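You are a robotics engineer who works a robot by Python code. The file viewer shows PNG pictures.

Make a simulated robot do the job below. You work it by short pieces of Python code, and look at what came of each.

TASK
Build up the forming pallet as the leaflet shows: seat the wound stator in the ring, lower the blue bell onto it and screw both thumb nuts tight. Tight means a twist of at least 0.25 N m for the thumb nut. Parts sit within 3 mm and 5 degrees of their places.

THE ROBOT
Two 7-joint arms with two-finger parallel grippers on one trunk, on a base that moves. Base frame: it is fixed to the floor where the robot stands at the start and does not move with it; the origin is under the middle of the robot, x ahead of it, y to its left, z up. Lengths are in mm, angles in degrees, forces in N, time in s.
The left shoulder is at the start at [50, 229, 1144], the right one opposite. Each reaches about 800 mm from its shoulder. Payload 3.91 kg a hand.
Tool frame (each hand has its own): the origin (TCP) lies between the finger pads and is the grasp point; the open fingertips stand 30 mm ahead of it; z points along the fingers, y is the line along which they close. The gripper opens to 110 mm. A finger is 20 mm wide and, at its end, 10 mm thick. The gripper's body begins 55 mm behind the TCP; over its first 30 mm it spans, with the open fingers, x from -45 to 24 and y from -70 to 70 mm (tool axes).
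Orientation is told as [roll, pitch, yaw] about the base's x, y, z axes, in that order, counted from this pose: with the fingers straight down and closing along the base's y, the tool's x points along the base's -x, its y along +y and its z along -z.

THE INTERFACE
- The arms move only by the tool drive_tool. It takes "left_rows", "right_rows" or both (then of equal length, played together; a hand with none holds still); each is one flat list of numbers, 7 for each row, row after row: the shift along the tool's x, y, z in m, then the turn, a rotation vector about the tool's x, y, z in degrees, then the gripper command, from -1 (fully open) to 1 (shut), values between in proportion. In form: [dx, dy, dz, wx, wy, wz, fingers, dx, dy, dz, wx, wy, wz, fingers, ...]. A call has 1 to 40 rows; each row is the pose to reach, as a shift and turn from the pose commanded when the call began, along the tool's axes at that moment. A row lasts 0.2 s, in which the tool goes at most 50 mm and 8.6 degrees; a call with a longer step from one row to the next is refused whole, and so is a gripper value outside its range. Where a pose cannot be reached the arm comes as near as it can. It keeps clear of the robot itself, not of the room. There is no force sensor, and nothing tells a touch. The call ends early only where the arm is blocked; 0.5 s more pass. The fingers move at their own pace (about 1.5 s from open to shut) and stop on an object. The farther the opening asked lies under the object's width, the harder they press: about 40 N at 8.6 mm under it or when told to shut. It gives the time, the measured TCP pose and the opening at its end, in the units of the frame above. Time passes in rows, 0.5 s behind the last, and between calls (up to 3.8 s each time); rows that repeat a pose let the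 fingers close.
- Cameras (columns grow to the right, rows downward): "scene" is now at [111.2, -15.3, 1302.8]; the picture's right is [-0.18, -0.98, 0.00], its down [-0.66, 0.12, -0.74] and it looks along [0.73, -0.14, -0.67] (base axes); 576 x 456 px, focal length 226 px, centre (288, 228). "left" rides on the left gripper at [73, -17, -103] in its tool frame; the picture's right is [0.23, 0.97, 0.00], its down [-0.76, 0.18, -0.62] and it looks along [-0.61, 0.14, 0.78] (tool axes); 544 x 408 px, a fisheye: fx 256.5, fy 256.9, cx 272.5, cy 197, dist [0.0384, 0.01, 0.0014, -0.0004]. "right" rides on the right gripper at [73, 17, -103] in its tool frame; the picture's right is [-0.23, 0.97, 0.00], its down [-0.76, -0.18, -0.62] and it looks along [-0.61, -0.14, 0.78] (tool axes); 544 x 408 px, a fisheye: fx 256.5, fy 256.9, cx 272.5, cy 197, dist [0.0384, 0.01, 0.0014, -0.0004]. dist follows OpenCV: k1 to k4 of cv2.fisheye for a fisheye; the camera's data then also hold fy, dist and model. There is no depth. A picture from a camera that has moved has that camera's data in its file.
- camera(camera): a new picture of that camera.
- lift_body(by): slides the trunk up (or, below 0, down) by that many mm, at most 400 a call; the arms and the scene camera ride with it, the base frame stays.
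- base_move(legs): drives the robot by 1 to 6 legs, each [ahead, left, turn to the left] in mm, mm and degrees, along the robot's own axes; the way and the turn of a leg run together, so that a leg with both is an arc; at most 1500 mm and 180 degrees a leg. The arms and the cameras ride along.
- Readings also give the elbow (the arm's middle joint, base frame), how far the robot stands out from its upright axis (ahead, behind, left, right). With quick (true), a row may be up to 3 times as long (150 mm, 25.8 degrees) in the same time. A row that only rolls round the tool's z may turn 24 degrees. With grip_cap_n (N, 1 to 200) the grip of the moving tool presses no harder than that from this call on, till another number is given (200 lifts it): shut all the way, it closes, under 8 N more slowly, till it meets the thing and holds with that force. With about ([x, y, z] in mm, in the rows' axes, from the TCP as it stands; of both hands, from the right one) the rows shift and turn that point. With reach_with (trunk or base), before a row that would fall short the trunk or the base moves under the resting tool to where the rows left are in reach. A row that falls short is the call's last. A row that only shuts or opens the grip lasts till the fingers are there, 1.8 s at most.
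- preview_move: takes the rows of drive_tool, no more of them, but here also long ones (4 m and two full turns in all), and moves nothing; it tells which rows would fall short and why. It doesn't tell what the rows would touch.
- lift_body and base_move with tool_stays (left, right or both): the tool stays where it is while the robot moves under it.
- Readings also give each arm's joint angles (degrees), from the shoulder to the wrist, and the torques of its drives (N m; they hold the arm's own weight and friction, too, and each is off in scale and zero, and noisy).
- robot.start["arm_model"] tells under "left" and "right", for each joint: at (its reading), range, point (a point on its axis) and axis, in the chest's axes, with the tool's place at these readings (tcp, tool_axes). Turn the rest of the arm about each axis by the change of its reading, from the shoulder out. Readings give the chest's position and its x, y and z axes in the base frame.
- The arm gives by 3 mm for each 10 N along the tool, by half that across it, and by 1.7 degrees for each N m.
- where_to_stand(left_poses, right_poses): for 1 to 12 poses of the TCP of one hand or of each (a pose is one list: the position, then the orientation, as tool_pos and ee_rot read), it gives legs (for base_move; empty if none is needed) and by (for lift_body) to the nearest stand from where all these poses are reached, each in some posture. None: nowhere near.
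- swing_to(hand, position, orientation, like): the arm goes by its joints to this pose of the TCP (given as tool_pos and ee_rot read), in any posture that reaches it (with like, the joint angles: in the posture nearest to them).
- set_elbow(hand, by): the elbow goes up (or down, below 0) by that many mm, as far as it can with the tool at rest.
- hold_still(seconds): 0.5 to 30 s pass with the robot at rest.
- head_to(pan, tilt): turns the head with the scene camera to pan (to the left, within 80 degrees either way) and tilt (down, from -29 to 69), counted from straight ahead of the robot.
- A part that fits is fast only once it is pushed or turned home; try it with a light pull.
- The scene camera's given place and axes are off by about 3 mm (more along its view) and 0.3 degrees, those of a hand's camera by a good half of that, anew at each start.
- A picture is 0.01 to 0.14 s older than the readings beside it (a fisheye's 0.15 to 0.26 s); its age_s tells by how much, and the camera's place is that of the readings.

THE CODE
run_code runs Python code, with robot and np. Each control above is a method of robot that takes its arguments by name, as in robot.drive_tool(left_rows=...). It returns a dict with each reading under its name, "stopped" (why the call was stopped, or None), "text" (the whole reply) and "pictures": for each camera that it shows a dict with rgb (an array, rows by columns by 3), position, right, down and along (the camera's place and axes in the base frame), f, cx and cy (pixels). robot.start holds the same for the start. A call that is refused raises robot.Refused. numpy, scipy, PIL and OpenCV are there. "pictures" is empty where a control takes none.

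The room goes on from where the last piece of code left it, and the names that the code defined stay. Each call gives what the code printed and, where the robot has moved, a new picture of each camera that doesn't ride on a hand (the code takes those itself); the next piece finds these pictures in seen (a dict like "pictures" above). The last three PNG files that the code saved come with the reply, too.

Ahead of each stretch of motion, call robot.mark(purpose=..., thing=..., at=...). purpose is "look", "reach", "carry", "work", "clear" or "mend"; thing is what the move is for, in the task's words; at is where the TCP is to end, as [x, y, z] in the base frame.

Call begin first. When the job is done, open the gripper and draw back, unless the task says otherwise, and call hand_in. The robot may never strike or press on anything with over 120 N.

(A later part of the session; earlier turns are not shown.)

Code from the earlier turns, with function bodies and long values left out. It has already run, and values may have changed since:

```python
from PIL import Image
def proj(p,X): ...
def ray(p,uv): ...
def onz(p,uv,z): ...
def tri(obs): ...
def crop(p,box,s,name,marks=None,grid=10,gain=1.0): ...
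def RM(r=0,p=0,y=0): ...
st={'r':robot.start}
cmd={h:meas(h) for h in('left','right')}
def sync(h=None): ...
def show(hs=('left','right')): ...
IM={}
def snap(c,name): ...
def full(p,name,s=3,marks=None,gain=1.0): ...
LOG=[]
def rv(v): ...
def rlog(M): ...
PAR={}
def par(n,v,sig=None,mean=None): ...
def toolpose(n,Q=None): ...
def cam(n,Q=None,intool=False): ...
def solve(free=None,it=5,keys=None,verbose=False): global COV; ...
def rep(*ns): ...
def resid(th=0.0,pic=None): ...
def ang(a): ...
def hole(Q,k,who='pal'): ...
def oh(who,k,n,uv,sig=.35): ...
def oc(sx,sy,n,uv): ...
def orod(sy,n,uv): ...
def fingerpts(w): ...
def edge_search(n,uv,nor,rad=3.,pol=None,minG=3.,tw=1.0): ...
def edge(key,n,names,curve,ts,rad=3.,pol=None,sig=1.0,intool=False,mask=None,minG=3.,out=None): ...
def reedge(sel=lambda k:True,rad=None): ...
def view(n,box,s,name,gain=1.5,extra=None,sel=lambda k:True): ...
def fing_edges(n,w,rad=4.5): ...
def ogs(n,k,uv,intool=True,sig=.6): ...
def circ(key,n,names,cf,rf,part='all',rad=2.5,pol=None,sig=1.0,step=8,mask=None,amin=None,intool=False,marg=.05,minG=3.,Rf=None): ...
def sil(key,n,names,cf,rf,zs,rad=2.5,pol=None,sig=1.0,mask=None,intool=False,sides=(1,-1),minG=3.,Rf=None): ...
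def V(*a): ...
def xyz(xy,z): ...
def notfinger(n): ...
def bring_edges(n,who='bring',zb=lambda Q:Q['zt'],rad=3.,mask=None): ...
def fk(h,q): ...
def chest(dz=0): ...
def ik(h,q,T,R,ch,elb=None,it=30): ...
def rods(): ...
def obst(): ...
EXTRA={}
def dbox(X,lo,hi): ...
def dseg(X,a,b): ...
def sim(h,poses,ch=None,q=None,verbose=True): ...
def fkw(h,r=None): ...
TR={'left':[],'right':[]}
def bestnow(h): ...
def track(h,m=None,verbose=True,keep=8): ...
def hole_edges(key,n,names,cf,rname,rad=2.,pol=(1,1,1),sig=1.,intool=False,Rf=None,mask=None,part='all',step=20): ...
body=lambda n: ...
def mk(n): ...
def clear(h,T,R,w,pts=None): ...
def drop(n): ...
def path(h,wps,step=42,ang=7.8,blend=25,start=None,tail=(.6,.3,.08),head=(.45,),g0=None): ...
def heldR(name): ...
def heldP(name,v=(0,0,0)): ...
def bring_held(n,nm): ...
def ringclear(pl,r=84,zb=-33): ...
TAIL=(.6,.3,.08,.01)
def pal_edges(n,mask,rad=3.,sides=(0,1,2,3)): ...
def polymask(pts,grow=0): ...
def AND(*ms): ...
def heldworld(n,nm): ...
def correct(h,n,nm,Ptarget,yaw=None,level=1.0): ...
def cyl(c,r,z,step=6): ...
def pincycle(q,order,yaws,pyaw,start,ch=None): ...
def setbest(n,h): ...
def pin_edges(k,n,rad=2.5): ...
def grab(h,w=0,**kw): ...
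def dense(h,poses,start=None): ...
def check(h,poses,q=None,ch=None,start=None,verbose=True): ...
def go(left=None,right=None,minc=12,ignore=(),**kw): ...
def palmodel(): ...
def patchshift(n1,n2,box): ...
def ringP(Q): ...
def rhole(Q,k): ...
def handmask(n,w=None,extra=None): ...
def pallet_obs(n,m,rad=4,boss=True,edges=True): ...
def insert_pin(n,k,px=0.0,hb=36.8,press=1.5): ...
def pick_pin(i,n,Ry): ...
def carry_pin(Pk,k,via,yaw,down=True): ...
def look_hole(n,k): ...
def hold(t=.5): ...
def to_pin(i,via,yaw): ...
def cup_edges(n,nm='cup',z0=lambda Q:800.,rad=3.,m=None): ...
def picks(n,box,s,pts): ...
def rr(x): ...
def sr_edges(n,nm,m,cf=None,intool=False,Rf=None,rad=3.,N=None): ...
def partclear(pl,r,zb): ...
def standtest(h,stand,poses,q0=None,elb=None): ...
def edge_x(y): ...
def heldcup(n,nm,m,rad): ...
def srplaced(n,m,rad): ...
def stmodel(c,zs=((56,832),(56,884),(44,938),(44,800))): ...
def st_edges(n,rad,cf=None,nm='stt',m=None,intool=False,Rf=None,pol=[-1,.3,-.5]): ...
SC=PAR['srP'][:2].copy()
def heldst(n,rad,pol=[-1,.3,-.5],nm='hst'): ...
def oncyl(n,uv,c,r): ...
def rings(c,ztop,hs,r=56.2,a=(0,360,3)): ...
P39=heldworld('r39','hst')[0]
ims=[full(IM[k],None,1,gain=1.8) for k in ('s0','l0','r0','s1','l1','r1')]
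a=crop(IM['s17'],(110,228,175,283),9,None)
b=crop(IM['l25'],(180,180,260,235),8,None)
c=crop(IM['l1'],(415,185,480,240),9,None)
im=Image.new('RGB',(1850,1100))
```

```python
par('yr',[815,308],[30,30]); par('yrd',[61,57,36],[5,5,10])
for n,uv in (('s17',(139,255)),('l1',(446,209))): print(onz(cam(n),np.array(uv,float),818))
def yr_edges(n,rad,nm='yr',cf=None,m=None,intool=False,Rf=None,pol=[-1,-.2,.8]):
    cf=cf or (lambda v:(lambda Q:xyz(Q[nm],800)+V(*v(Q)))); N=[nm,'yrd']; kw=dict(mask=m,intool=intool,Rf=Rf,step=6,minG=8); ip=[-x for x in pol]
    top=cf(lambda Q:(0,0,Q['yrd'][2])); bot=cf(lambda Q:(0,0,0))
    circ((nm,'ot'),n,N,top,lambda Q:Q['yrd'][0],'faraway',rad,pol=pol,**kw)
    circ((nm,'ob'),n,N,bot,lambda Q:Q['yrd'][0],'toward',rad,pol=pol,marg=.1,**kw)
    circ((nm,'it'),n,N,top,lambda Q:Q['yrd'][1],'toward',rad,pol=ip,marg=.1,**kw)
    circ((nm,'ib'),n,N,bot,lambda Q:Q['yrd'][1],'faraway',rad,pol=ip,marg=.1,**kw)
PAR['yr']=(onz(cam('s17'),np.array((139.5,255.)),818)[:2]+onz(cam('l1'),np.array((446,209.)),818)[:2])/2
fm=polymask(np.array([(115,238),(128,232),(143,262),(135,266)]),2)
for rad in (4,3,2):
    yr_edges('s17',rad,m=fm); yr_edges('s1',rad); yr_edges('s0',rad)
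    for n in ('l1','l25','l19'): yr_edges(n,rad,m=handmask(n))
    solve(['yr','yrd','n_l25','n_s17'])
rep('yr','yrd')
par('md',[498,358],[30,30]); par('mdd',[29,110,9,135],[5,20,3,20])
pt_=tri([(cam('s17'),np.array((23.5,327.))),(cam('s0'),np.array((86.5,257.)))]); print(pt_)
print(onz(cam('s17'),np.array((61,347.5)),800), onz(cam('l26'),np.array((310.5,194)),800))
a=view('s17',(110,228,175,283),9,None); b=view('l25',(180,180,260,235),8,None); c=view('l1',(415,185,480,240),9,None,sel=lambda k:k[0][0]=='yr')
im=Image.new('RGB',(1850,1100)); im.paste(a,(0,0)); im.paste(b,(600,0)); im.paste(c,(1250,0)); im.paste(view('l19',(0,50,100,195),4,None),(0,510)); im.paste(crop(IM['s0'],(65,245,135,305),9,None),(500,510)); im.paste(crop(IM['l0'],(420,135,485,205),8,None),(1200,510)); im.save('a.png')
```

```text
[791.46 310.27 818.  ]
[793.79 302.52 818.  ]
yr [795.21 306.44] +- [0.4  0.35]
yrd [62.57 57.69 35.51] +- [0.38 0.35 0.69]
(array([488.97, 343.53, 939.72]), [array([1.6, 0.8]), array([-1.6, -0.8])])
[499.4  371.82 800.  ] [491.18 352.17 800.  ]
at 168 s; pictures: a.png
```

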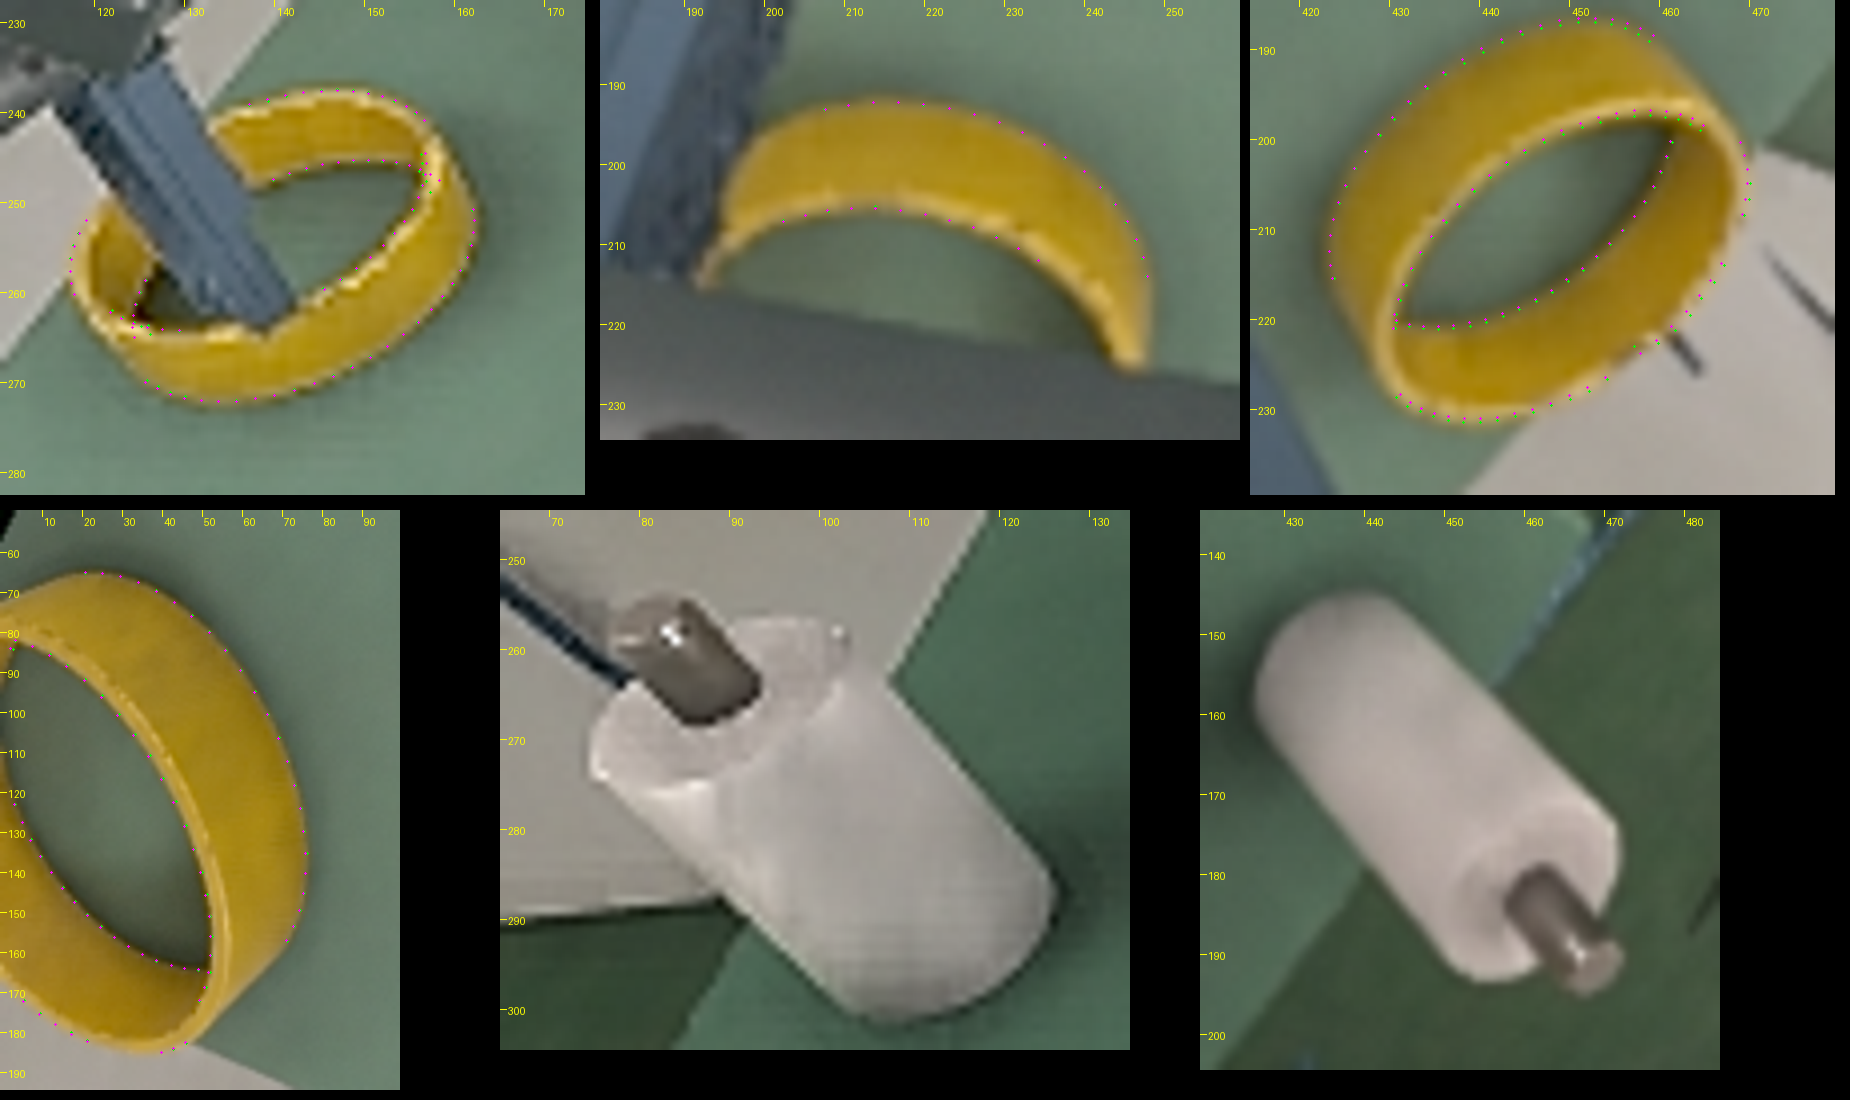

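```python
for r,c in LOG:
    s=''
    for h in('left','right'):
        s+=' | %s w%.1f z%.0f dz%.1f tq%s'%(h[0],r[h+'_width'],r[h+'_tool_pos'][2],r[h+'_tool_pos'][2]-c[h][0][2],np.round(r[h+'_joint torques'][:6],1).tolist()) if h=='left' else ' | r w%.1f z%.0f'%(r['right_width'],r['right_tool_pos'][2])
    print(r['time'],np.round(r['left_tool_pos'][:2]),s)
```

```text
4.8 [867. -42.]  | l w109.9 z1066 dz-0.6 tq[15.6, 0.2, 7.0, -3.0, -0.6, -0.2] | r w110.0 z1085
6.0 [835. -47.]  | l w109.9 z988 dz-0.3 tq[15.3, 0.4, 6.9, -2.8, -0.3, -0.3] | r w110.0 z1085
12.3 [445. -12.]  | l w55.8 z892 dz-2.0 tq[9.4, 0.3, 5.0, 1.9, -0.0, 0.1] | r w110.0 z1201
14.5 [446.  -8.]  | l w45.9 z833 dz0.7 tq[8.9, 1.5, 4.9, 2.4, 0.0, 0.1] | r w110.0 z1201
16.1 [444.  -8.]  | l w0.0 z832 dz0.0 tq[8.4, 0.6, 4.7, 2.0, -0.0, 0.1] | r w110.0 z1201
18.3 [540.   8.]  | l w48.0 z834 dz1.5 tq[10.4, 1.0, 6.0, 0.7, -0.1, -0.0] | r w110.0 z1201
19.0 [540.   6.]  | l w33.8 z832 dz1.0 tq[10.9, 1.3, 5.2, 1.2, 0.2, 0.1] | r w110.0 z1201
20.6 [539.   8.]  | l w0.0 z863 dz1.3 tq[10.7, 0.6, 6.1, 0.5, 0.1, -0.1] | r w110.0 z1201
21.9 [613.  27.]  | l w62.6 z859 dz0.6 tq[11.7, 0.5, 6.3, 0.2, -0.0, 0.1] | r w110.0 z1201
22.9 [616.  27.]  | l w69.3 z831 dz-1.5 tq[12.0, 1.0, 6.1, 0.4, -0.0, -0.1] | r w110.0 z1201
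28.0 [614.  25.]  | l w77.6 z832 dz-0.7 tq[12.7, 2.1, 6.0, -1.4, -0.5, 0.3] | r w110.0 z1201
29.5 [616.  28.]  | l w77.6 z855 dz-2.5 tq[16.3, 0.8, 8.9, 0.6, -0.0, 0.0] | r w110.0 z1201
36.3 [ 554. -241.]  | l w77.7 z885 dz-2.9 tq[15.8, -0.7, 9.1, -1.3, 0.1, 0.1] | r w110.0 z1201
37.8 [ 553. -242.]  | l w77.7 z870 dz-3.2 tq[15.6, -0.8, 8.8, -1.0, -0.1, 0.0] | r w110.0 z1201
38.6 [ 553. -242.]  | l w77.7 z870 dz-0.5 tq[13.7, -0.7, 7.5, -2.9, -0.6, -0.5] | r w110.0 z1200
39.4 [ 556. -241.]  | l w63.9 z870 dz-0.1 tq[12.2, -0.4, 5.7, -0.7, 0.0, 0.1] | r w110.0 z1200
44.1 [550. 214.]  | l w64.9 z905 dz0.0 tq[7.5, -0.4, 6.2, -0.1, -0.1, -0.1] | r w110.0 z1200
49.1 [550. 214.]  | l w64.9 z905 dz-0.1 tq[8.0, -0.3, 6.4, -0.3, 0.0, 0.0] | r w30.8 z904
50.7 [550. 214.]  | l w64.9 z905 dz-0.1 tq[7.7, -0.3, 6.4, -0.1, 0.0, 0.0] | r w27.1 z867
51.4 [550. 214.]  | l w64.9 z905 dz-0.1 tq[7.7, 0.0, 6.5, 0.1, -0.0, -0.0] | r w14.4 z867
54.0 [550. 214.]  | l w64.9 z905 dz-0.1 tq[8.0, -0.0, 6.4, -0.0, 0.1, 0.0] | r w14.4 z975
56.6 [550. 214.]  | l w64.9 z905 dz-0.1 tq[7.8, 0.0, 6.4, -0.2, 0.0, 0.0] | r w14.4 z897
58.3 [550. 214.]  | l w64.9 z905 dz0.0 tq[7.9, -0.2, 6.2, 0.0, -0.0, 0.0] | r w14.4 z868
59.1 [549. 214.]  | l w64.9 z905 dz-0.1 tq[7.7, -0.4, 6.2, -0.0, -0.0, 0.0] | r w14.4 z866
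59.9 [550. 214.]  | l w64.9 z905 dz0.0 tq[8.0, 0.5, 6.4, -0.2, 0.0, -0.0] | r w24.1 z864
64.0 [550. 214.]  | l w64.9 z905 dz-0.1 tq[7.6, -0.5, 6.3, -0.0, 0.0, -0.0] | r w27.3 z891
65.5 [550. 214.]  | l w64.9 z905 dz-0.1 tq[8.0, -0.3, 6.5, -0.0, 0.0, 0.0] | r w24.7 z867
66.0 [550. 214.]  | l w64.9 z905 dz-0.1 tq[7.7, -0.3, 6.8, -0.0, 0.0, -0.0] | r w14.0 z867
70.1 [550. 214.]  | l w64.9 z905 dz-0.2 tq[8.1, 0.0, 6.4, -0.1, 0.1, 0.0] | r w14.0 z1039
73.1 [550. 214.]  | l w64.9 z905 dz-0.1 tq[7.8, -0.7, 6.4, -0.2, 0.0, -0.0] | r w14.0 z894
75.3 [550. 214.]  | l w64.9 z905 dz-0.1 tq[7.6, -0.4, 6.4, -0.2, -0.0, 0.0] | r w14.0 z867
75.9 [550. 214.]  | l w64.9 z905 dz-0.1 tq[7.6, -0.3, 6.4, -0.3, -0.0, 0.0] | r w23.2 z867
81.1 [550. 214.]  | l w64.9 z905 dz0.0 tq[7.8, 0.0, 6.3, -0.2, 0.0, 0.0] | r w27.4 z890
82.4 [550. 214.]  | l w64.9 z905 dz-0.1 tq[7.7, -0.2, 6.0, -0.2, 0.0, 0.0] | r w24.7 z869
83.0 [550. 214.]  | l w64.9 z905 dz-0.1 tq[8.1, -0.2, 6.2, -0.1, 0.0, 0.0] | r w14.4 z869
87.9 [550. 214.]  | l w64.9 z905 dz-0.1 tq[8.0, -0.2, 6.8, -0.2, -0.0, 0.0] | r w14.4 z896
91.0 [550. 214.]  | l w64.9 z905 dz-0.1 tq[8.3, 0.3, 6.6, 0.0, 0.0, 0.2] | r w14.4 z868
91.5 [550. 214.]  | l w64.9 z905 dz-0.1 tq[8.0, 0.1, 6.1, -0.0, -0.0, 0.0] | r w23.3 z864
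96.4 [550. 214.]  | l w64.9 z905 dz-0.2 tq[7.9, -0.1, 6.2, -0.0, 0.0, 0.0] | r w27.2 z890
97.9 [550. 214.]  | l w64.9 z905 dz-0.1 tq[7.7, 0.2, 6.5, -0.2, -0.0, 0.0] | r w24.8 z867
98.4 [550. 214.]  | l w64.9 z905 dz-0.1 tq[7.9, -0.3, 6.2, -0.2, 0.0, 0.0] | r w14.2 z867
103.5 [550. 214.]  | l w64.9 z905 dz-0.1 tq[8.0, 0.1, 6.6, -0.4, 0.0, 0.0] | r w14.2 z893
105.3 [550. 214.]  | l w64.9 z905 dz0.0 tq[7.5, -0.6, 6.5, -0.2, 0.0, 0.0] | r w14.2 z866
106.0 [550. 214.]  | l w64.9 z905 dz-0.1 tq[8.0, 0.2, 6.7, 0.2, -0.0, -0.0] | r w23.3 z865
109.8 [552. 216.]  | l w70.0 z856 dz-0.0 tq[8.0, 1.1, 6.1, 0.1, 0.0, -0.0] | r w47.5 z1059
115.2 [551. 216.]  | l w78.3 z856 dz-0.0 tq[8.1, 0.0, 6.6, 0.8, 0.3, -0.4] | r w47.5 z1059
116.7 [552. 217.]  | l w78.3 z877 dz-4.1 tq[13.0, 0.6, 10.6, 0.8, -0.1, -0.1] | r w47.5 z1059
122.9 [ 552. -239.]  | l w78.3 z901 dz-5.9 tq[17.4, -0.6, 11.2, -0.8, 0.0, 0.1] | r w47.5 z1059
126.3 [ 553. -238.]  | l w78.3 z890 dz0.8 tq[12.0, -2.0, 8.2, -1.8, -0.5, -1.2] | r w47.5 z1059
135.2 [581.  71.]  | l w66.7 z1099 dz-1.4 tq[10.2, -1.8, 7.1, -0.8, 0.1, 0.1] | r w47.5 z1059
141.7 [527. 102.]  | l w66.7 z1099 dz-0.2 tq[10.1, -1.7, 6.7, -1.3, 0.0, 0.0] | r w47.5 z846
142.5 [527. 102.]  | l w66.7 z1099 dz-0.2 tq[9.9, -1.3, 6.9, -1.6, 0.0, -0.0] | r w26.6 z846
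145.9 [527. 102.]  | l w66.7 z1099 dz-0.2 tq[9.6, -1.8, 6.9, -1.3, 0.0, 0.0] | r w26.6 z939
147.3 [527. 102.]  | l w66.7 z1099 dz-0.2 tq[9.8, -1.3, 6.9, -1.6, 0.1, 0.0] | r w26.6 z919
148.8 [527. 102.]  | l w66.7 z1100 dz1.2 tq[9.4, -1.4, 7.1, -1.5, 0.0, -0.1] | r w26.6 z886
149.6 [527. 102.]  | l w66.7 z1099 dz0.3 tq[10.1, -1.8, 6.9, -1.4, -0.0, -0.0] | r w41.5 z883
153.8 [527. 102.]  | l w66.7 z1099 dz0.2 tq[9.7, -1.9, 7.2, -1.6, 0.0, 0.0] | r w109.8 z984
155.4 [527. 102.]  | l w66.7 z1099 dz0.2 tq[9.9, -1.6, 6.8, -1.2, 0.1, -0.0] | r w109.8 z919
156.8 [527. 102.]  | l w66.7 z1099 dz0.2 tq[9.8, -1.4, 6.8, -1.5, 0.0, 0.0] | r w92.6 z920
159.5 [529. 100.]  | l w66.7 z1099 dz0.5 tq[10.1, -1.2, 7.0, -1.6, 0.0, 0.0] | r w92.5 z956
164.7 [528. 102.]  | l w66.7 z1100 dz0.8 tq[9.8, -1.4, 7.1, -1.2, 0.0, 0.0] | r w92.5 z1010
166.5 [528. 102.]  | l w66.7 z1100 dz0.8 tq[9.5, -1.5, 7.2, -1.2, 0.1, 0.0] | r w92.5 z976
167.8 [528. 102.]  | l w66.7 z1100 dz1.0 tq[9.5, -1.6, 6.9, -1.4, -0.0, -0.1] | r w92.5 z966
at 168 s; pictures: none, as the robot has not moved
```

```python
PAR['md']=np.array([492.,353.]); PAR['mdd']=np.array([29,112,9,138.])
def md_edges(n,rad,nm='md',cf=None,m=None,intool=False,Rf=None,pol=[-1,-.4,-1],pin=True):
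    cf=cf or (lambda v:(lambda Q:xyz(Q[nm],800)+V(*v(Q)))); N=[nm,'mdd']; kw=dict(mask=m,intool=intool,Rf=Rf,minG=8)
    bot=cf(lambda Q:(0,0,0)); top=cf(lambda Q:(0,0,Q['mdd'][1])); ptop=cf(lambda Q:(0,0,Q['mdd'][3]))
    sil((nm,'s'),n,N,bot,lambda Q:Q['mdd'][0],np.arange(10,105,6.),rad,pol=pol,**kw)
    circ((nm,'ob'),n,N,bot,lambda Q:Q['mdd'][0]-.5,'toward',rad,pol=pol,marg=.15,step=10,**kw)
    pm=polymask(proj(cam(n,intool=intool),np.vstack([f(PAR)+10.5*ang(np.arange(0,360,20))@(np.eye(3) if Rf is None else Rf(PAR)).T for f in (top,ptop)])),1)
    kw['mask']=AND(m,pm) if m else pm
    circ((nm,'ot'),n,N,top,lambda Q:Q['mdd'][0]-.3,'faraway',rad,pol=pol,step=10,**kw)
    kw['mask']=m
    if pin:
        circ((nm,'pb'),n,N,top,lambda Q:Q['mdd'][2],'toward',rad,pol=[1,1,1],marg=.15,step=15,**kw)
        circ((nm,'pt'),n,N,ptop,lambda Q:Q['mdd'][2]-.5,'faraway',rad,pol=[-1,0,-.7],step=15,**kw)
for rad in (4,3,2,2):
    md_edges('s17',rad); md_edges('s0',rad); md_edges('l0',rad); md_edges('l26',rad,m=handmask('l26'))
    solve(['md','mdd','n_l26'])
rep('md','mdd')
im=Image.new('RGB',(1900,600)); f=lambda k:k[0][0]=='md' or k[0][0][0]=='md'
im.paste(view('s17',(8,312,88,372),8,None,sel=f),(0,0)); im.paste(view('s0',(65,245,135,305),8,None,sel=f),(650,0)); im.paste(view('l0',(420,135,485,205),8,None,sel=f),(1250,0)); im.save('a.png')
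EXTRA['stator']=(SC[0],SC[1],860,935,50)
EXTRA['mandrel']=(PAR['md'][0],PAR['md'][1],800,910,30)
YC=PAR['yr'].copy()
PL=[(V(600,150,1050),RM(0,0,130),110),(xyz(YC,900)+41*ang(190)[0],RM(0,0,190),110),(xyz(YC,849)+41*ang(190)[0],RM(0,0,190),110),(V(680,-150,1050),RM(0,0,180),110),(xyz(SC,1045)+41*ang(176.5)[0],RM(0,0,176.5),110),(xyz(SC,935)+41*ang(176.5)[0],RM(0,0,176.5),110),(V(520,100,1110),RM(0,0,150),40),(xyz(PAR['md'],945),RM(0,0,117),40),(xyz(PAR['md'],1130),RM(0,0,117),40),(xyz(SC,1140),RM(0,0,117),40),(xyz(SC,1020),RM(0,0,117),40)]
res=[]
for y in (-120,-90,-60,-30,0):
    for hd in (-3.5,-10,-16):
        for z in (1180,1220,1256):
            s=(edge_x(y)-210,y,hd,z); o=standtest('left',s,PL)
            if max(a[0] for a in o)<.5: res.append((min(a[1] for a in o),np.round(s),[a[5] for a in o],[a[2] for a in o if a[1]==min(a[1] for a in o)],o[5][3]))
for a in sorted(res,key=lambda a:-a[0])[:30]: print(a)
```

```text
md [492.35 355.59] +- [0.28 0.46]
mdd [ 26.58 106.19   8.08 135.83] +- [0.19 0.71 0.54 0.91]
(7, array([ 180.,  -90.,   -4., 1256.]), [115, 52, 43, 69, 89, 84, 132, 116, 119, 80, 81], [6], 75)
(6, array([ 182.,  -60.,   -4., 1256.]), [115, 57, 48, 63, 82, 77, 131, 120, 124, 72, 74], [2], 74)
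(5, array([ 178., -120.,   -4., 1256.]), [114, 47, 36, 74, 96, 91, 132, 111, 115, 86, 87], [6], 76)
(5, array([ 184.,  -30.,  -10., 1256.]), [121, 69, 62, 66, 81, 76, 135, 127, 131, 72, 73], [6], 72)
(4, array([ 182.,  -60.,  -10., 1256.]), [121, 65, 58, 73, 89, 83, 136, 123, 127, 80, 81], [6], 73)
(4, array([ 185.,    0.,  -16., 1256.]), [126, 78, 71, 68, 79, 74, 138, 133, 137, 71, 72], [6], 71)
(3, array([ 182.,  -60.,   -4., 1220.]), [115, 61, 55, 63, 83, 80, 129, 123, 122, 70, 74], [6], 72)
(3, array([ 184.,  -30.,  -16., 1256.]), [126, 75, 68, 75, 87, 82, 140, 129, 133, 79, 80], [4, 6], 72)
(3, array([ 185.,    0.,  -10., 1256.]), [120, 71, 64, 59, 73, 67, 133, 131, 135, 63, 64], [2], 71)
(2, array([ 180.,  -90.,  -10., 1256.]), [121, 61, 53, 78, 95, 90, 137, 119, 122, 87, 88], [6], 74)
(1, array([ 180.,  -90.,   -4., 1220.]), [115, 57, 50, 69, 89, 87, 130, 118, 117, 78, 81], [6], 72)
(1, array([ 182.,  -60.,  -16., 1256.]), [126, 72, 65, 80, 94, 89, 141, 125, 129, 86, 87], [6], 73)
(1, array([ 184.,  -30.,   -4., 1220.]), [115, 64, 58, 56, 75, 72, 128, 127, 126, 62, 66], [2], 71)
(1, array([ 184.,  -30.,   -4., 1256.]), [115, 60, 52, 56, 75, 69, 129, 124, 128, 64, 65], [2], 73)
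(1, array([ 185.,    0.,  -10., 1220.]), [120, 75, 70, 59, 73, 70, 131, 134, 133, 60, 65], [6], 69)
(0, array([ 178., -120.,   -4., 1220.]), [114, 51, 44, 74, 96, 93, 130, 114, 113, 84, 88], [6], 73)
(0, array([ 178., -120.,  -10., 1256.]), [119, 56, 48, 82, 101, 96, 137, 114, 117, 93, 94], [6], 75)
(0, array([ 178., -120.,  -16., 1180.]), [123, 70, 65, 89, 106, 106, 136, 119, 113, 93, 100], [6], 69)
(0, array([ 178., -120.,  -16., 1220.]), [124, 67, 61, 90, 107, 104, 139, 117, 116, 97, 100], [6], 73)
(0, array([ 178., -120.,  -16., 1256.]), [124, 63, 55, 90, 107, 102, 141, 115, 118, 99, 100], [6], 76)
(0, array([ 180.,  -90.,  -16., 1180.]), [124, 74, 70, 84, 100, 100, 136, 124, 119, 87, 94], [6], 68)
(0, array([ 180.,  -90.,  -16., 1220.]), [125, 71, 66, 85, 101, 98, 140, 123, 122, 91, 94], [6], 72)
(0, array([ 180.,  -90.,  -16., 1256.]), [125, 68, 60, 85, 101, 96, 142, 120, 124, 93, 94], [6], 75)
(0, array([ 182.,  -60.,  -16., 1180.]), [125, 78, 74, 79, 94, 94, 136, 129, 123, 81, 88], [6], 67)
(0, array([ 182.,  -60.,  -16., 1220.]), [126, 75, 70, 80, 94, 92, 139, 128, 127, 84, 88], [6], 70)
(0, array([ 184.,  -30.,  -10., 1220.]), [121, 72, 67, 66, 81, 79, 133, 130, 129, 70, 74], [6], 69)
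(0, array([ 184.,  -30.,  -16., 1180.]), [125, 81, 78, 74, 86, 86, 135, 134, 128, 73, 80], [6], 66)
(0, array([ 184.,  -30.,  -16., 1220.]), [126, 78, 73, 75, 87, 85, 138, 132, 131, 77, 81], [6], 69)
(0, array([ 185.,    0.,  -16., 1220.]), [126, 81, 76, 68, 79, 77, 136, 136, 135, 68, 72], [6], 68)
at 168 s; pictures: a.png
```

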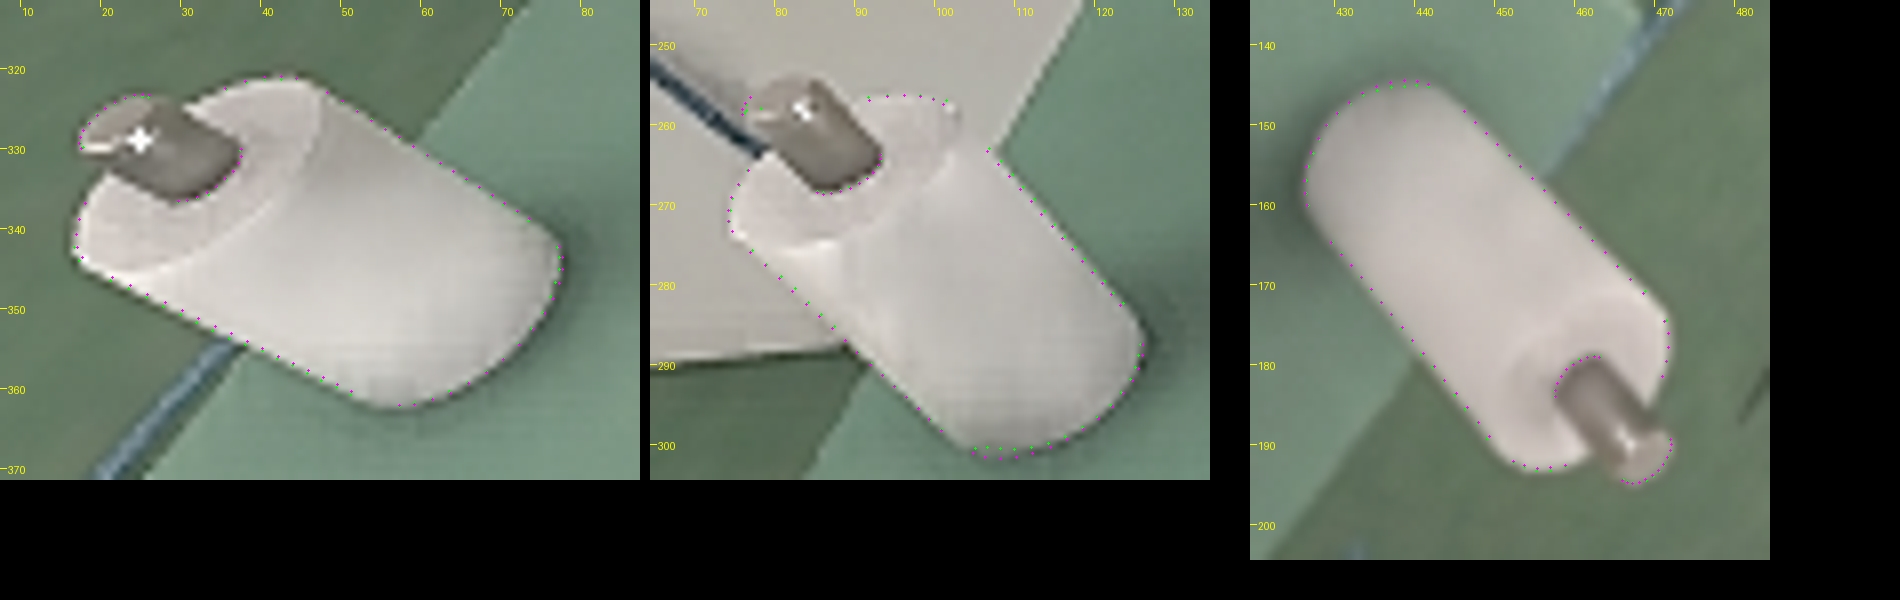

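```python
def RT(yaw,tilt): return RM(0,0,yaw)@rv([0,-tilt,0])   # camera side up
print(np.round(RT(-183.5,30),2))
RL,RR=[b[:2] for b in rods()]
PR=[(V(560,-480,1060),RM(0,0,-175),60),(V(484,-451,878),RM(0,0,-175),60),(xyz(SC,1090),RM(0,0,-175),60),(xyz(SC,1025),RM(0,0,-175),60),(V(560,-585,965),RT(-183.5,30),30),(xyz(RL,1210),RT(-183.5,30),30),(xyz(RL,975),RT(-183.5,30),30),(V(560,-635,965),RT(-183.5,30),30),(xyz(RR,1210),RT(-183.5,30),30),(xyz(RR,975),RT(-183.5,30),30),(V(695,-440,832),RM(0,0,-93.5),60),(xyz(SC,1090),RM(0,0,-93.5),60),(V(480,-730,850),RM(0,0,-93.5),60),(xyz(RL,1075),RM(0,0,-93.5),60),(xyz(RR,1075),RM(0,0,-93.5),60)]
for s in [(179,-110,-3.5,1256),(179,-130,-3.5,1256),(160,-110,-3.5,1256),(177,-170,-0.5,1256)]:
    print(s,[(float(a[0]),a[1],a[2],a[5]) for a in standtest('right',s,PR)])
    print('   L',[(float(a[0]),a[1],a[2],a[5]) for a in standtest('left',s,PL)])
c0,R_=cmd['right']
pl=[(c0,R_,110)]+path('right',[(xyz(c0,1048),R_,110,35),(V(650,-262,1060),RM(0,0,-45),90),(V(650,-475,1060),RM(0,0,-160),62)],g0=110,tail=TAIL,blend=35)
EXTRA.pop('stator'); check('right',pl); EXTRA['stator']=(SC[0],SC[1],860,935,50)
```

```text
[[ 0.86 -0.06 -0.5 ]
 [-0.05 -1.    0.03]
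 [-0.5   0.   -0.87]]
(179, -110, -3.5, 1256) [(0.0, 26, 6, 111), (0.0, 25, 4, 118), (0.0, 23, 6, 116), (0.0, 28, 4, 115), (0.0, 14, 6, 69), (0.0, 6, 6, 78), (0.0, 25, 6, 78), (0.0, 15, 6, 59), (0.0, 0, 6, 93), (0.0, 23, 6, 94), (0.0, 43, 3, 61), (0.0, 27, 4, 116), (0.0, 32, 3, 71), (0.0, 29, 6, 105), (0.0, 22, 4, 121)]
   L [(0.0, 29, 4, 114), (0.0, 37, 3, 49), (0.0, 37, 4, 39), (0.0, 29, 2, 73), (0.0, 18, 2, 94), (0.0, 15, 2, 89), (0.0, 11, 4, 132), (0.0, 16, 3, 113), (0.0, 6, 6, 116), (0.0, 19, 2, 84), (0.0, 17, 2, 85)]
(179, -130, -3.5, 1256) [(0.0, 26, 6, 113), (0.0, 24, 4, 119), (0.0, 23, 6, 114), (0.0, 29, 6, 114), (0.0, 14, 6, 72), (0.0, 6, 6, 75), (0.0, 25, 6, 76), (0.0, 15, 6, 64), (0.0, 1, 6, 93), (0.0, 23, 6, 94), (0.0, 43, 3, 62), (0.0, 27, 6, 114), (0.0, 32, 3, 76), (0.0, 28, 6, 102), (0.0, 23, 4, 120)]
   L [(0.0, 29, 4, 114), (0.0, 37, 3, 45), (0.0, 32, 4, 34), (0.0, 33, 2, 76), (0.0, 22, 2, 98), (0.0, 18, 2, 93), (0.0, 11, 4, 132), (0.0, 15, 3, 110), (0.0, 5, 6, 113), (0.0, 23, 2, 88), (0.0, 20, 2, 90)]
(160, -110, -3.5, 1256) [(0.0, 26, 6, 107), (0.0, 29, 4, 114), (0.0, 23, 6, 111), (0.0, 29, 6, 111), (0.0, 13, 6, 63), (0.0, 4, 6, 72), (0.0, 23, 6, 73), (0.0, 14, 6, 52), (0.1, 0, 6, 88), (0.0, 23, 6, 88), (0.0, 42, 3, 53), (0.0, 29, 6, 111), (0.0, 31, 3, 67), (0.0, 30, 6, 101), (0.0, 27, 4, 116)]
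   L [(0.0, 33, 4, 110), (0.0, 36, 4, 38), (0.0, 22, 4, 24), (0.0, 28, 2, 67), (0.0, 18, 2, 90), (0.0, 15, 2, 85), (0.0, 15, 4, 128), (0.0, 16, 3, 110), (0.0, 8, 6, 113), (0.0, 19, 2, 80), (0.0, 16, 2, 81)]
(177, -170, -0.5, 1256) [(0.0, 25, 4, 118), (0.0, 21, 4, 122), (0.0, 22, 6, 113), (0.0, 28, 6, 112), (0.0, 15, 6, 81), (0.0, 7, 6, 72), (0.0, 26, 6, 72), (0.0, 16, 6, 73), (0.0, 3, 6, 95), (0.0, 25, 6, 95), (0.0, 42, 3, 67), (0.0, 27, 6, 113), (0.0, 30, 3, 86), (0.0, 27, 6, 99), (0.0, 21, 4, 122)]
   L [(0.0, 33, 6, 109), (0.0, 23, 4, 25), (10.6, 2, 4, 4), (123.8, 0, 7, 77), (93.0, 0, 7, 103), (92.3, 0, 7, 98), (159.9, 0, 7, 128), (0.0, 42, 4, 101), (0.0, 16, 6, 104), (0.0, 9, 6, 93), (0.0, 19, 6, 94)]
right 27 rows; err 0.0 q [ 96.  72. -98. 111. -89.  87.  29.] margins [74. 57. 43. 25. 62. 28. 91.] elbow [ 440. -690. 1265.] {'body': 23, 'wrist': 52, 'cam': 79, 'fing': 22, 'fore': 81, 'upper': 189}
at 168 s; pictures: none, as the robot has not moved
```

```python
def RT(yaw,tilt): return RM(0,0,yaw)@rv([0,tilt,0])   # camera side up, wrist away from the camera side
robot.mark(purpose='clear',thing='wound stator',at=[650,-475,1060])
EXTRA.pop('stator'); go(right=pl); EXTRA['stator']=(SC[0],SC[1],860,935,50)
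TR['right']=[]; track('right')
p=snap('right','r42'); full(p,'a.png',2,gain=1.3)
snap('scene','s22'); crop(IM['s22'],(245,260,365,380),8,'b.png',gain=1.3)
```

```text
right 27 rows; err 0.0 q [ 96.  72. -98. 111. -89.  87.  29.] margins [74. 57. 43. 25. 62. 28. 91.] elbow [ 440. -690. 1265.] {'body': 23, 'wrist': 52, 'cam': 79, 'fing': 22, 'fore': 81, 'upper': 189}
t 174.4 stopped None base [178.0, -213.5, 11.2] chest z 1259.0
  right [ 652.  -475.2 1059.7] [0.1, 0.2, -160.2] w 62.5 | meas-cmd [ 2.  -0.2 -0.3] [-0.03 -0.22 -0.2 ]
    q [93.7, 71.8, -96.2, 110.1, -90.1, 87.0, 29.6] tq [8.88, -1.32, 5.69, 0.65, -0.13, 0.01, -0.06] elb [441.0, -687.9, 1266.1]
track right [ 0.69  0.43 -0.36 -0.05 -0.26 -0.19] resid [0. 0. 0.] [0. 0. 0.]
at 174 s; pictures: scene, a.png, b.png
```

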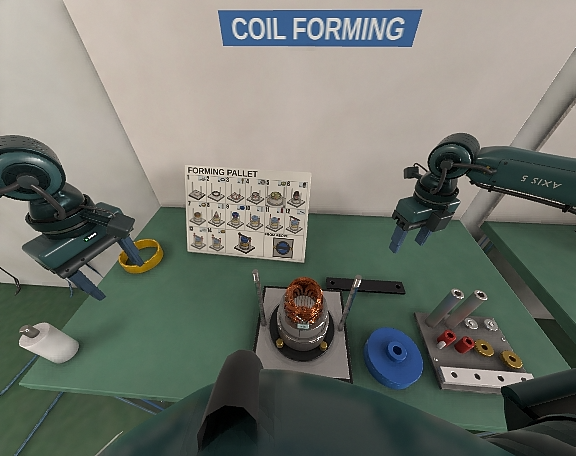

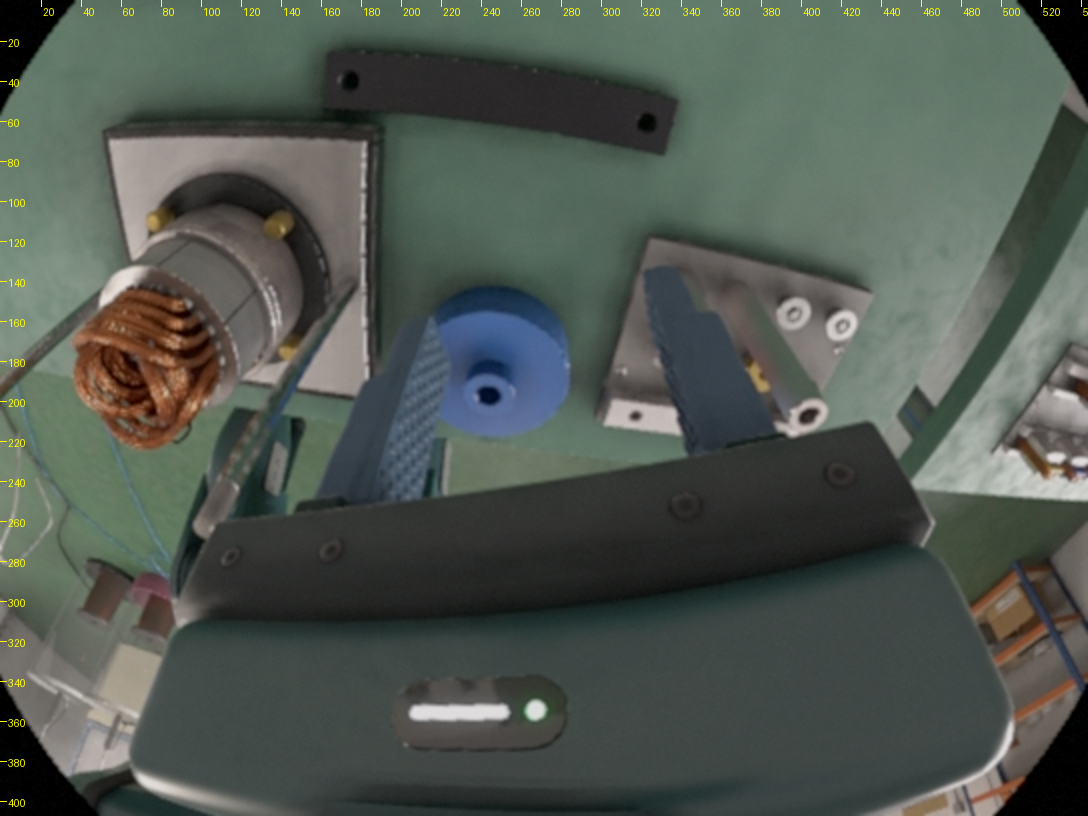

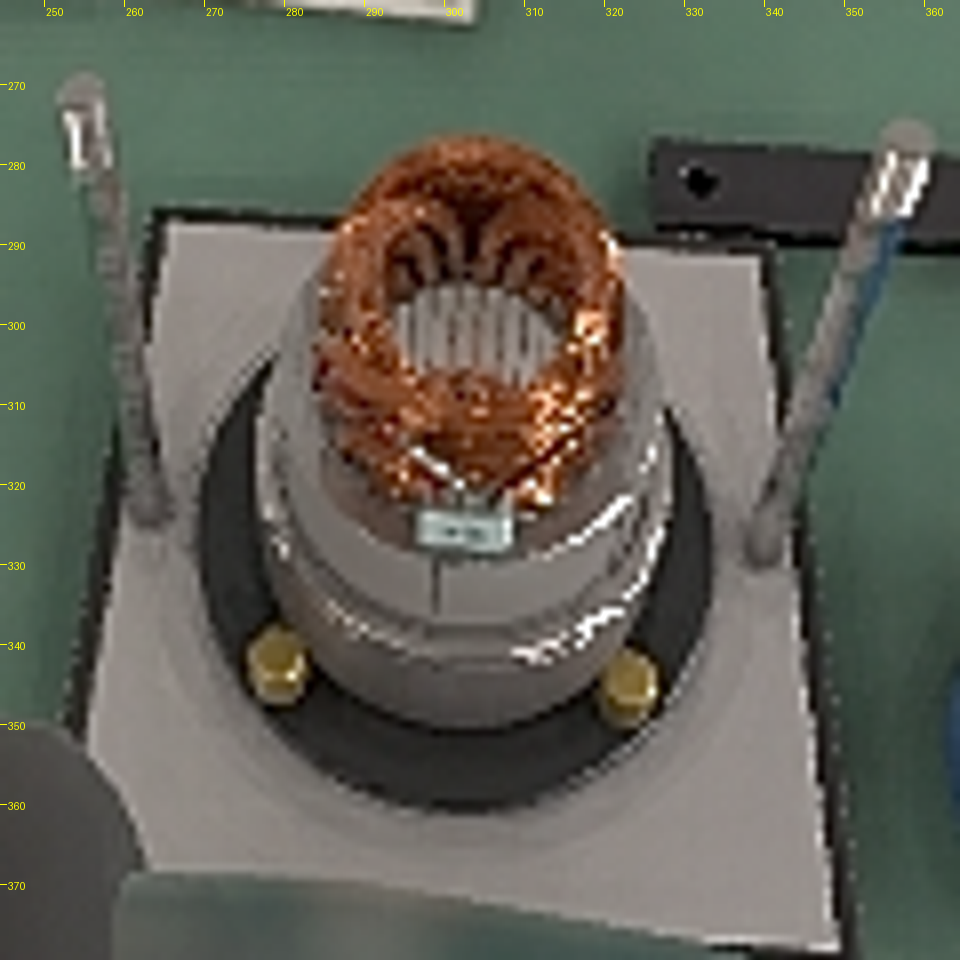

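```python
robot.mark(purpose='reach',thing='yellow ring',at=[755,299,849])
st['r']=robot.base_move(legs=[[7.5,113.4,-14.7]]); sync(); TR['left']=[]; TR['right']=[]
show(); track('right'); track('left')
p=snap('right','r43'); full(p,'a.png',2,gain=1.3); p=snap('left','l27'); full(p,'b.png',2,gain=1.3); snap('scene','s23')
```

```text
t 176.4 stopped None base [178.0, -96.3, -3.4] chest z 1258.7
  left [ 595.3  117.8 1099. ] [0.1, 0.3, 52.0] w 66.7 | meas-cmd [0. 0. 0.] [0. 0. 0.]
    q [106.1, 58.1, -103.5, 116.2, -82.1, 86.6, -67.6] tq [10.14, -0.86, 7.05, -1.37, 0.04, -0.02, 0.04] elb [427.3, 368.9, 1305.5]
  right [ 569.  -471.  1058.8] [0.3, 0.2, -174.8] w 62.5 | meas-cmd [0. 0. 0.] [0. 0. 0.]
    q [93.7, 71.8, -96.2, 110.1, -90.1, 87.0, 29.7] tq [9.63, -1.43, 5.7, 0.57, -0.11, 0.1, -0.01] elb [311.5, -625.7, 1265.4]
track right [0.1  0.13 0.55 0.09 0.04 0.04] resid [0. 0. 0.] [ 0. -0.  0.]
track left [-0.86  0.37 -0.31  0.07 -0.03  0.07] resid [0. 0. 0.] [-0. -0.  0.]
at 176 s; pictures: scene, a.png, b.png
```

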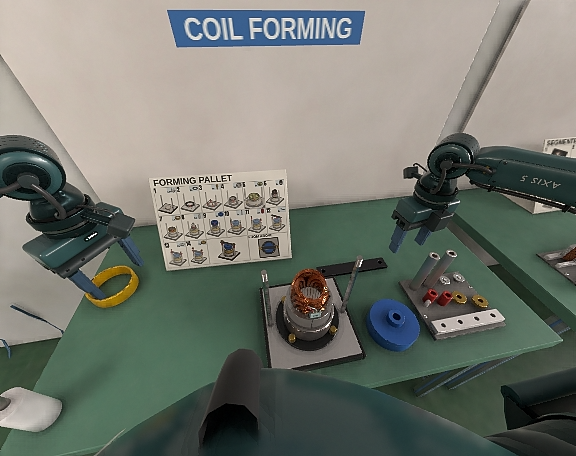

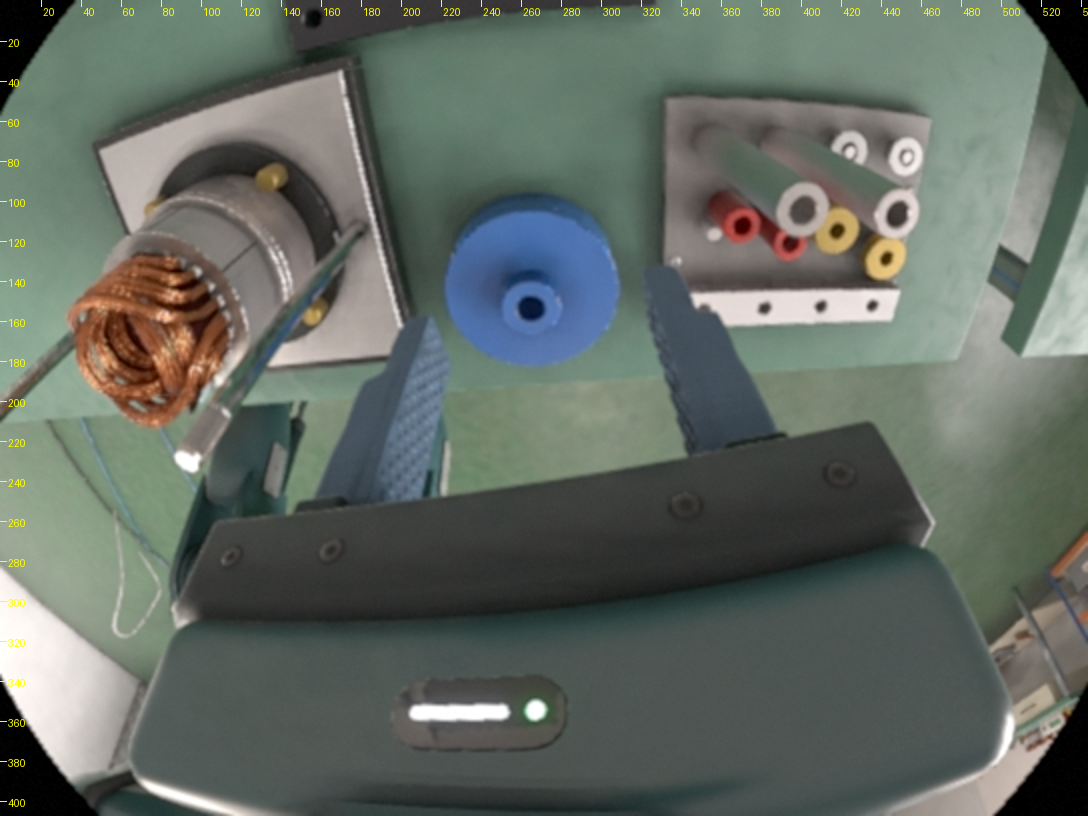

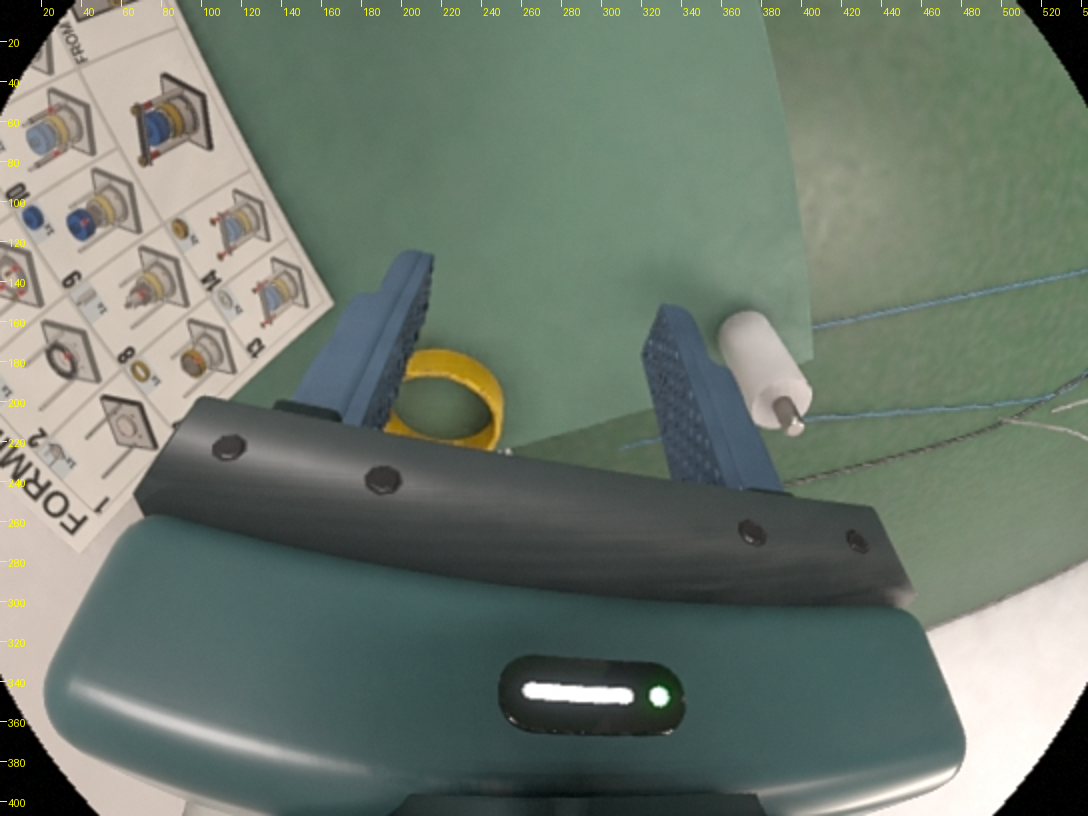

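```python
psi=190; Ry=RM(0,0,psi); G=YC+42*ang(psi)[0][:2]
pl=path('left',[(V(700,250,985),RM(0,0,150),100),(xyz(G,905),RM(0,0,187),110),(xyz(G,876),Ry,110,25)],tail=TAIL,blend=30)
go(left=pl); track('left')
n='l28'; p=snap('left',n); full(p,'a.png',2,gain=1.3)
for rad in (3.5,2):
    yr_edges(n,rad,m=handmask(n)); yr_edges('l27',rad,m=handmask('l27')); solve(['yr','yrd','n_'+n,'n_l27'])
rep('yr','yrd','n_'+n); resid(0,n); T,R=toolpose(n); print(R.T@(xyz(PAR['yr'],800)-T))
view(n,(150,0,400,190),5,'b.png',gain=1.2)
```

```text
left 23 rows; err 0.0 q [  77.   43. -109.   47.  -77.   63.   16.] margins [ 64.  66.  36.  29.  77.  29. 106.] elbow [ 484.  309. 1198.] {'body': 176, 'wrist': 205, 'cam': 213, 'fing': 189, 'fore': 197, 'upper': 207}
t 181.2 stopped None base [178.0, -96.0, -3.4] chest z 1258.8
  left [752.7 298.7 877.7] [0.0, 0.1, -169.9] w 110.0 | meas-cmd [-1.15 -0.45  1.7 ] [ 0.02 -0.1   0.1 ]
    q [76.8, 43.2, -108.4, 47.5, -78.0, 63.2, 16.5] tq [13.31, 1.53, 5.03, -2.15, 0.01, -0.06, 0.04] elb [477.8, 310.5, 1199.5]
track left [-0.74 -0.03  0.82 -0.02 -0.08  0.08] resid [-0.23 -0.06  0.19] [-0.02 -0.04  0.  ]
yr [795.34 306.35] +- [0.23 0.21]
yrd [62.67 57.56 35.51] +- [0.19 0.15 0.37]
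n_l28 [ 0.    0.35 -0.14  0.02  0.    0.01] +- [0.27 0.25 0.31 0.08 0.08 0.08]
(('yr', 'ot'), 'l28') rms 0.22 med -0.05 n 45
(('yr', 'ib'), 'l28') rms 0.12 med 0.02 n 29
[42.9   0.33 76.88]
at 181 s; pictures: scene, a.png, b.png
```

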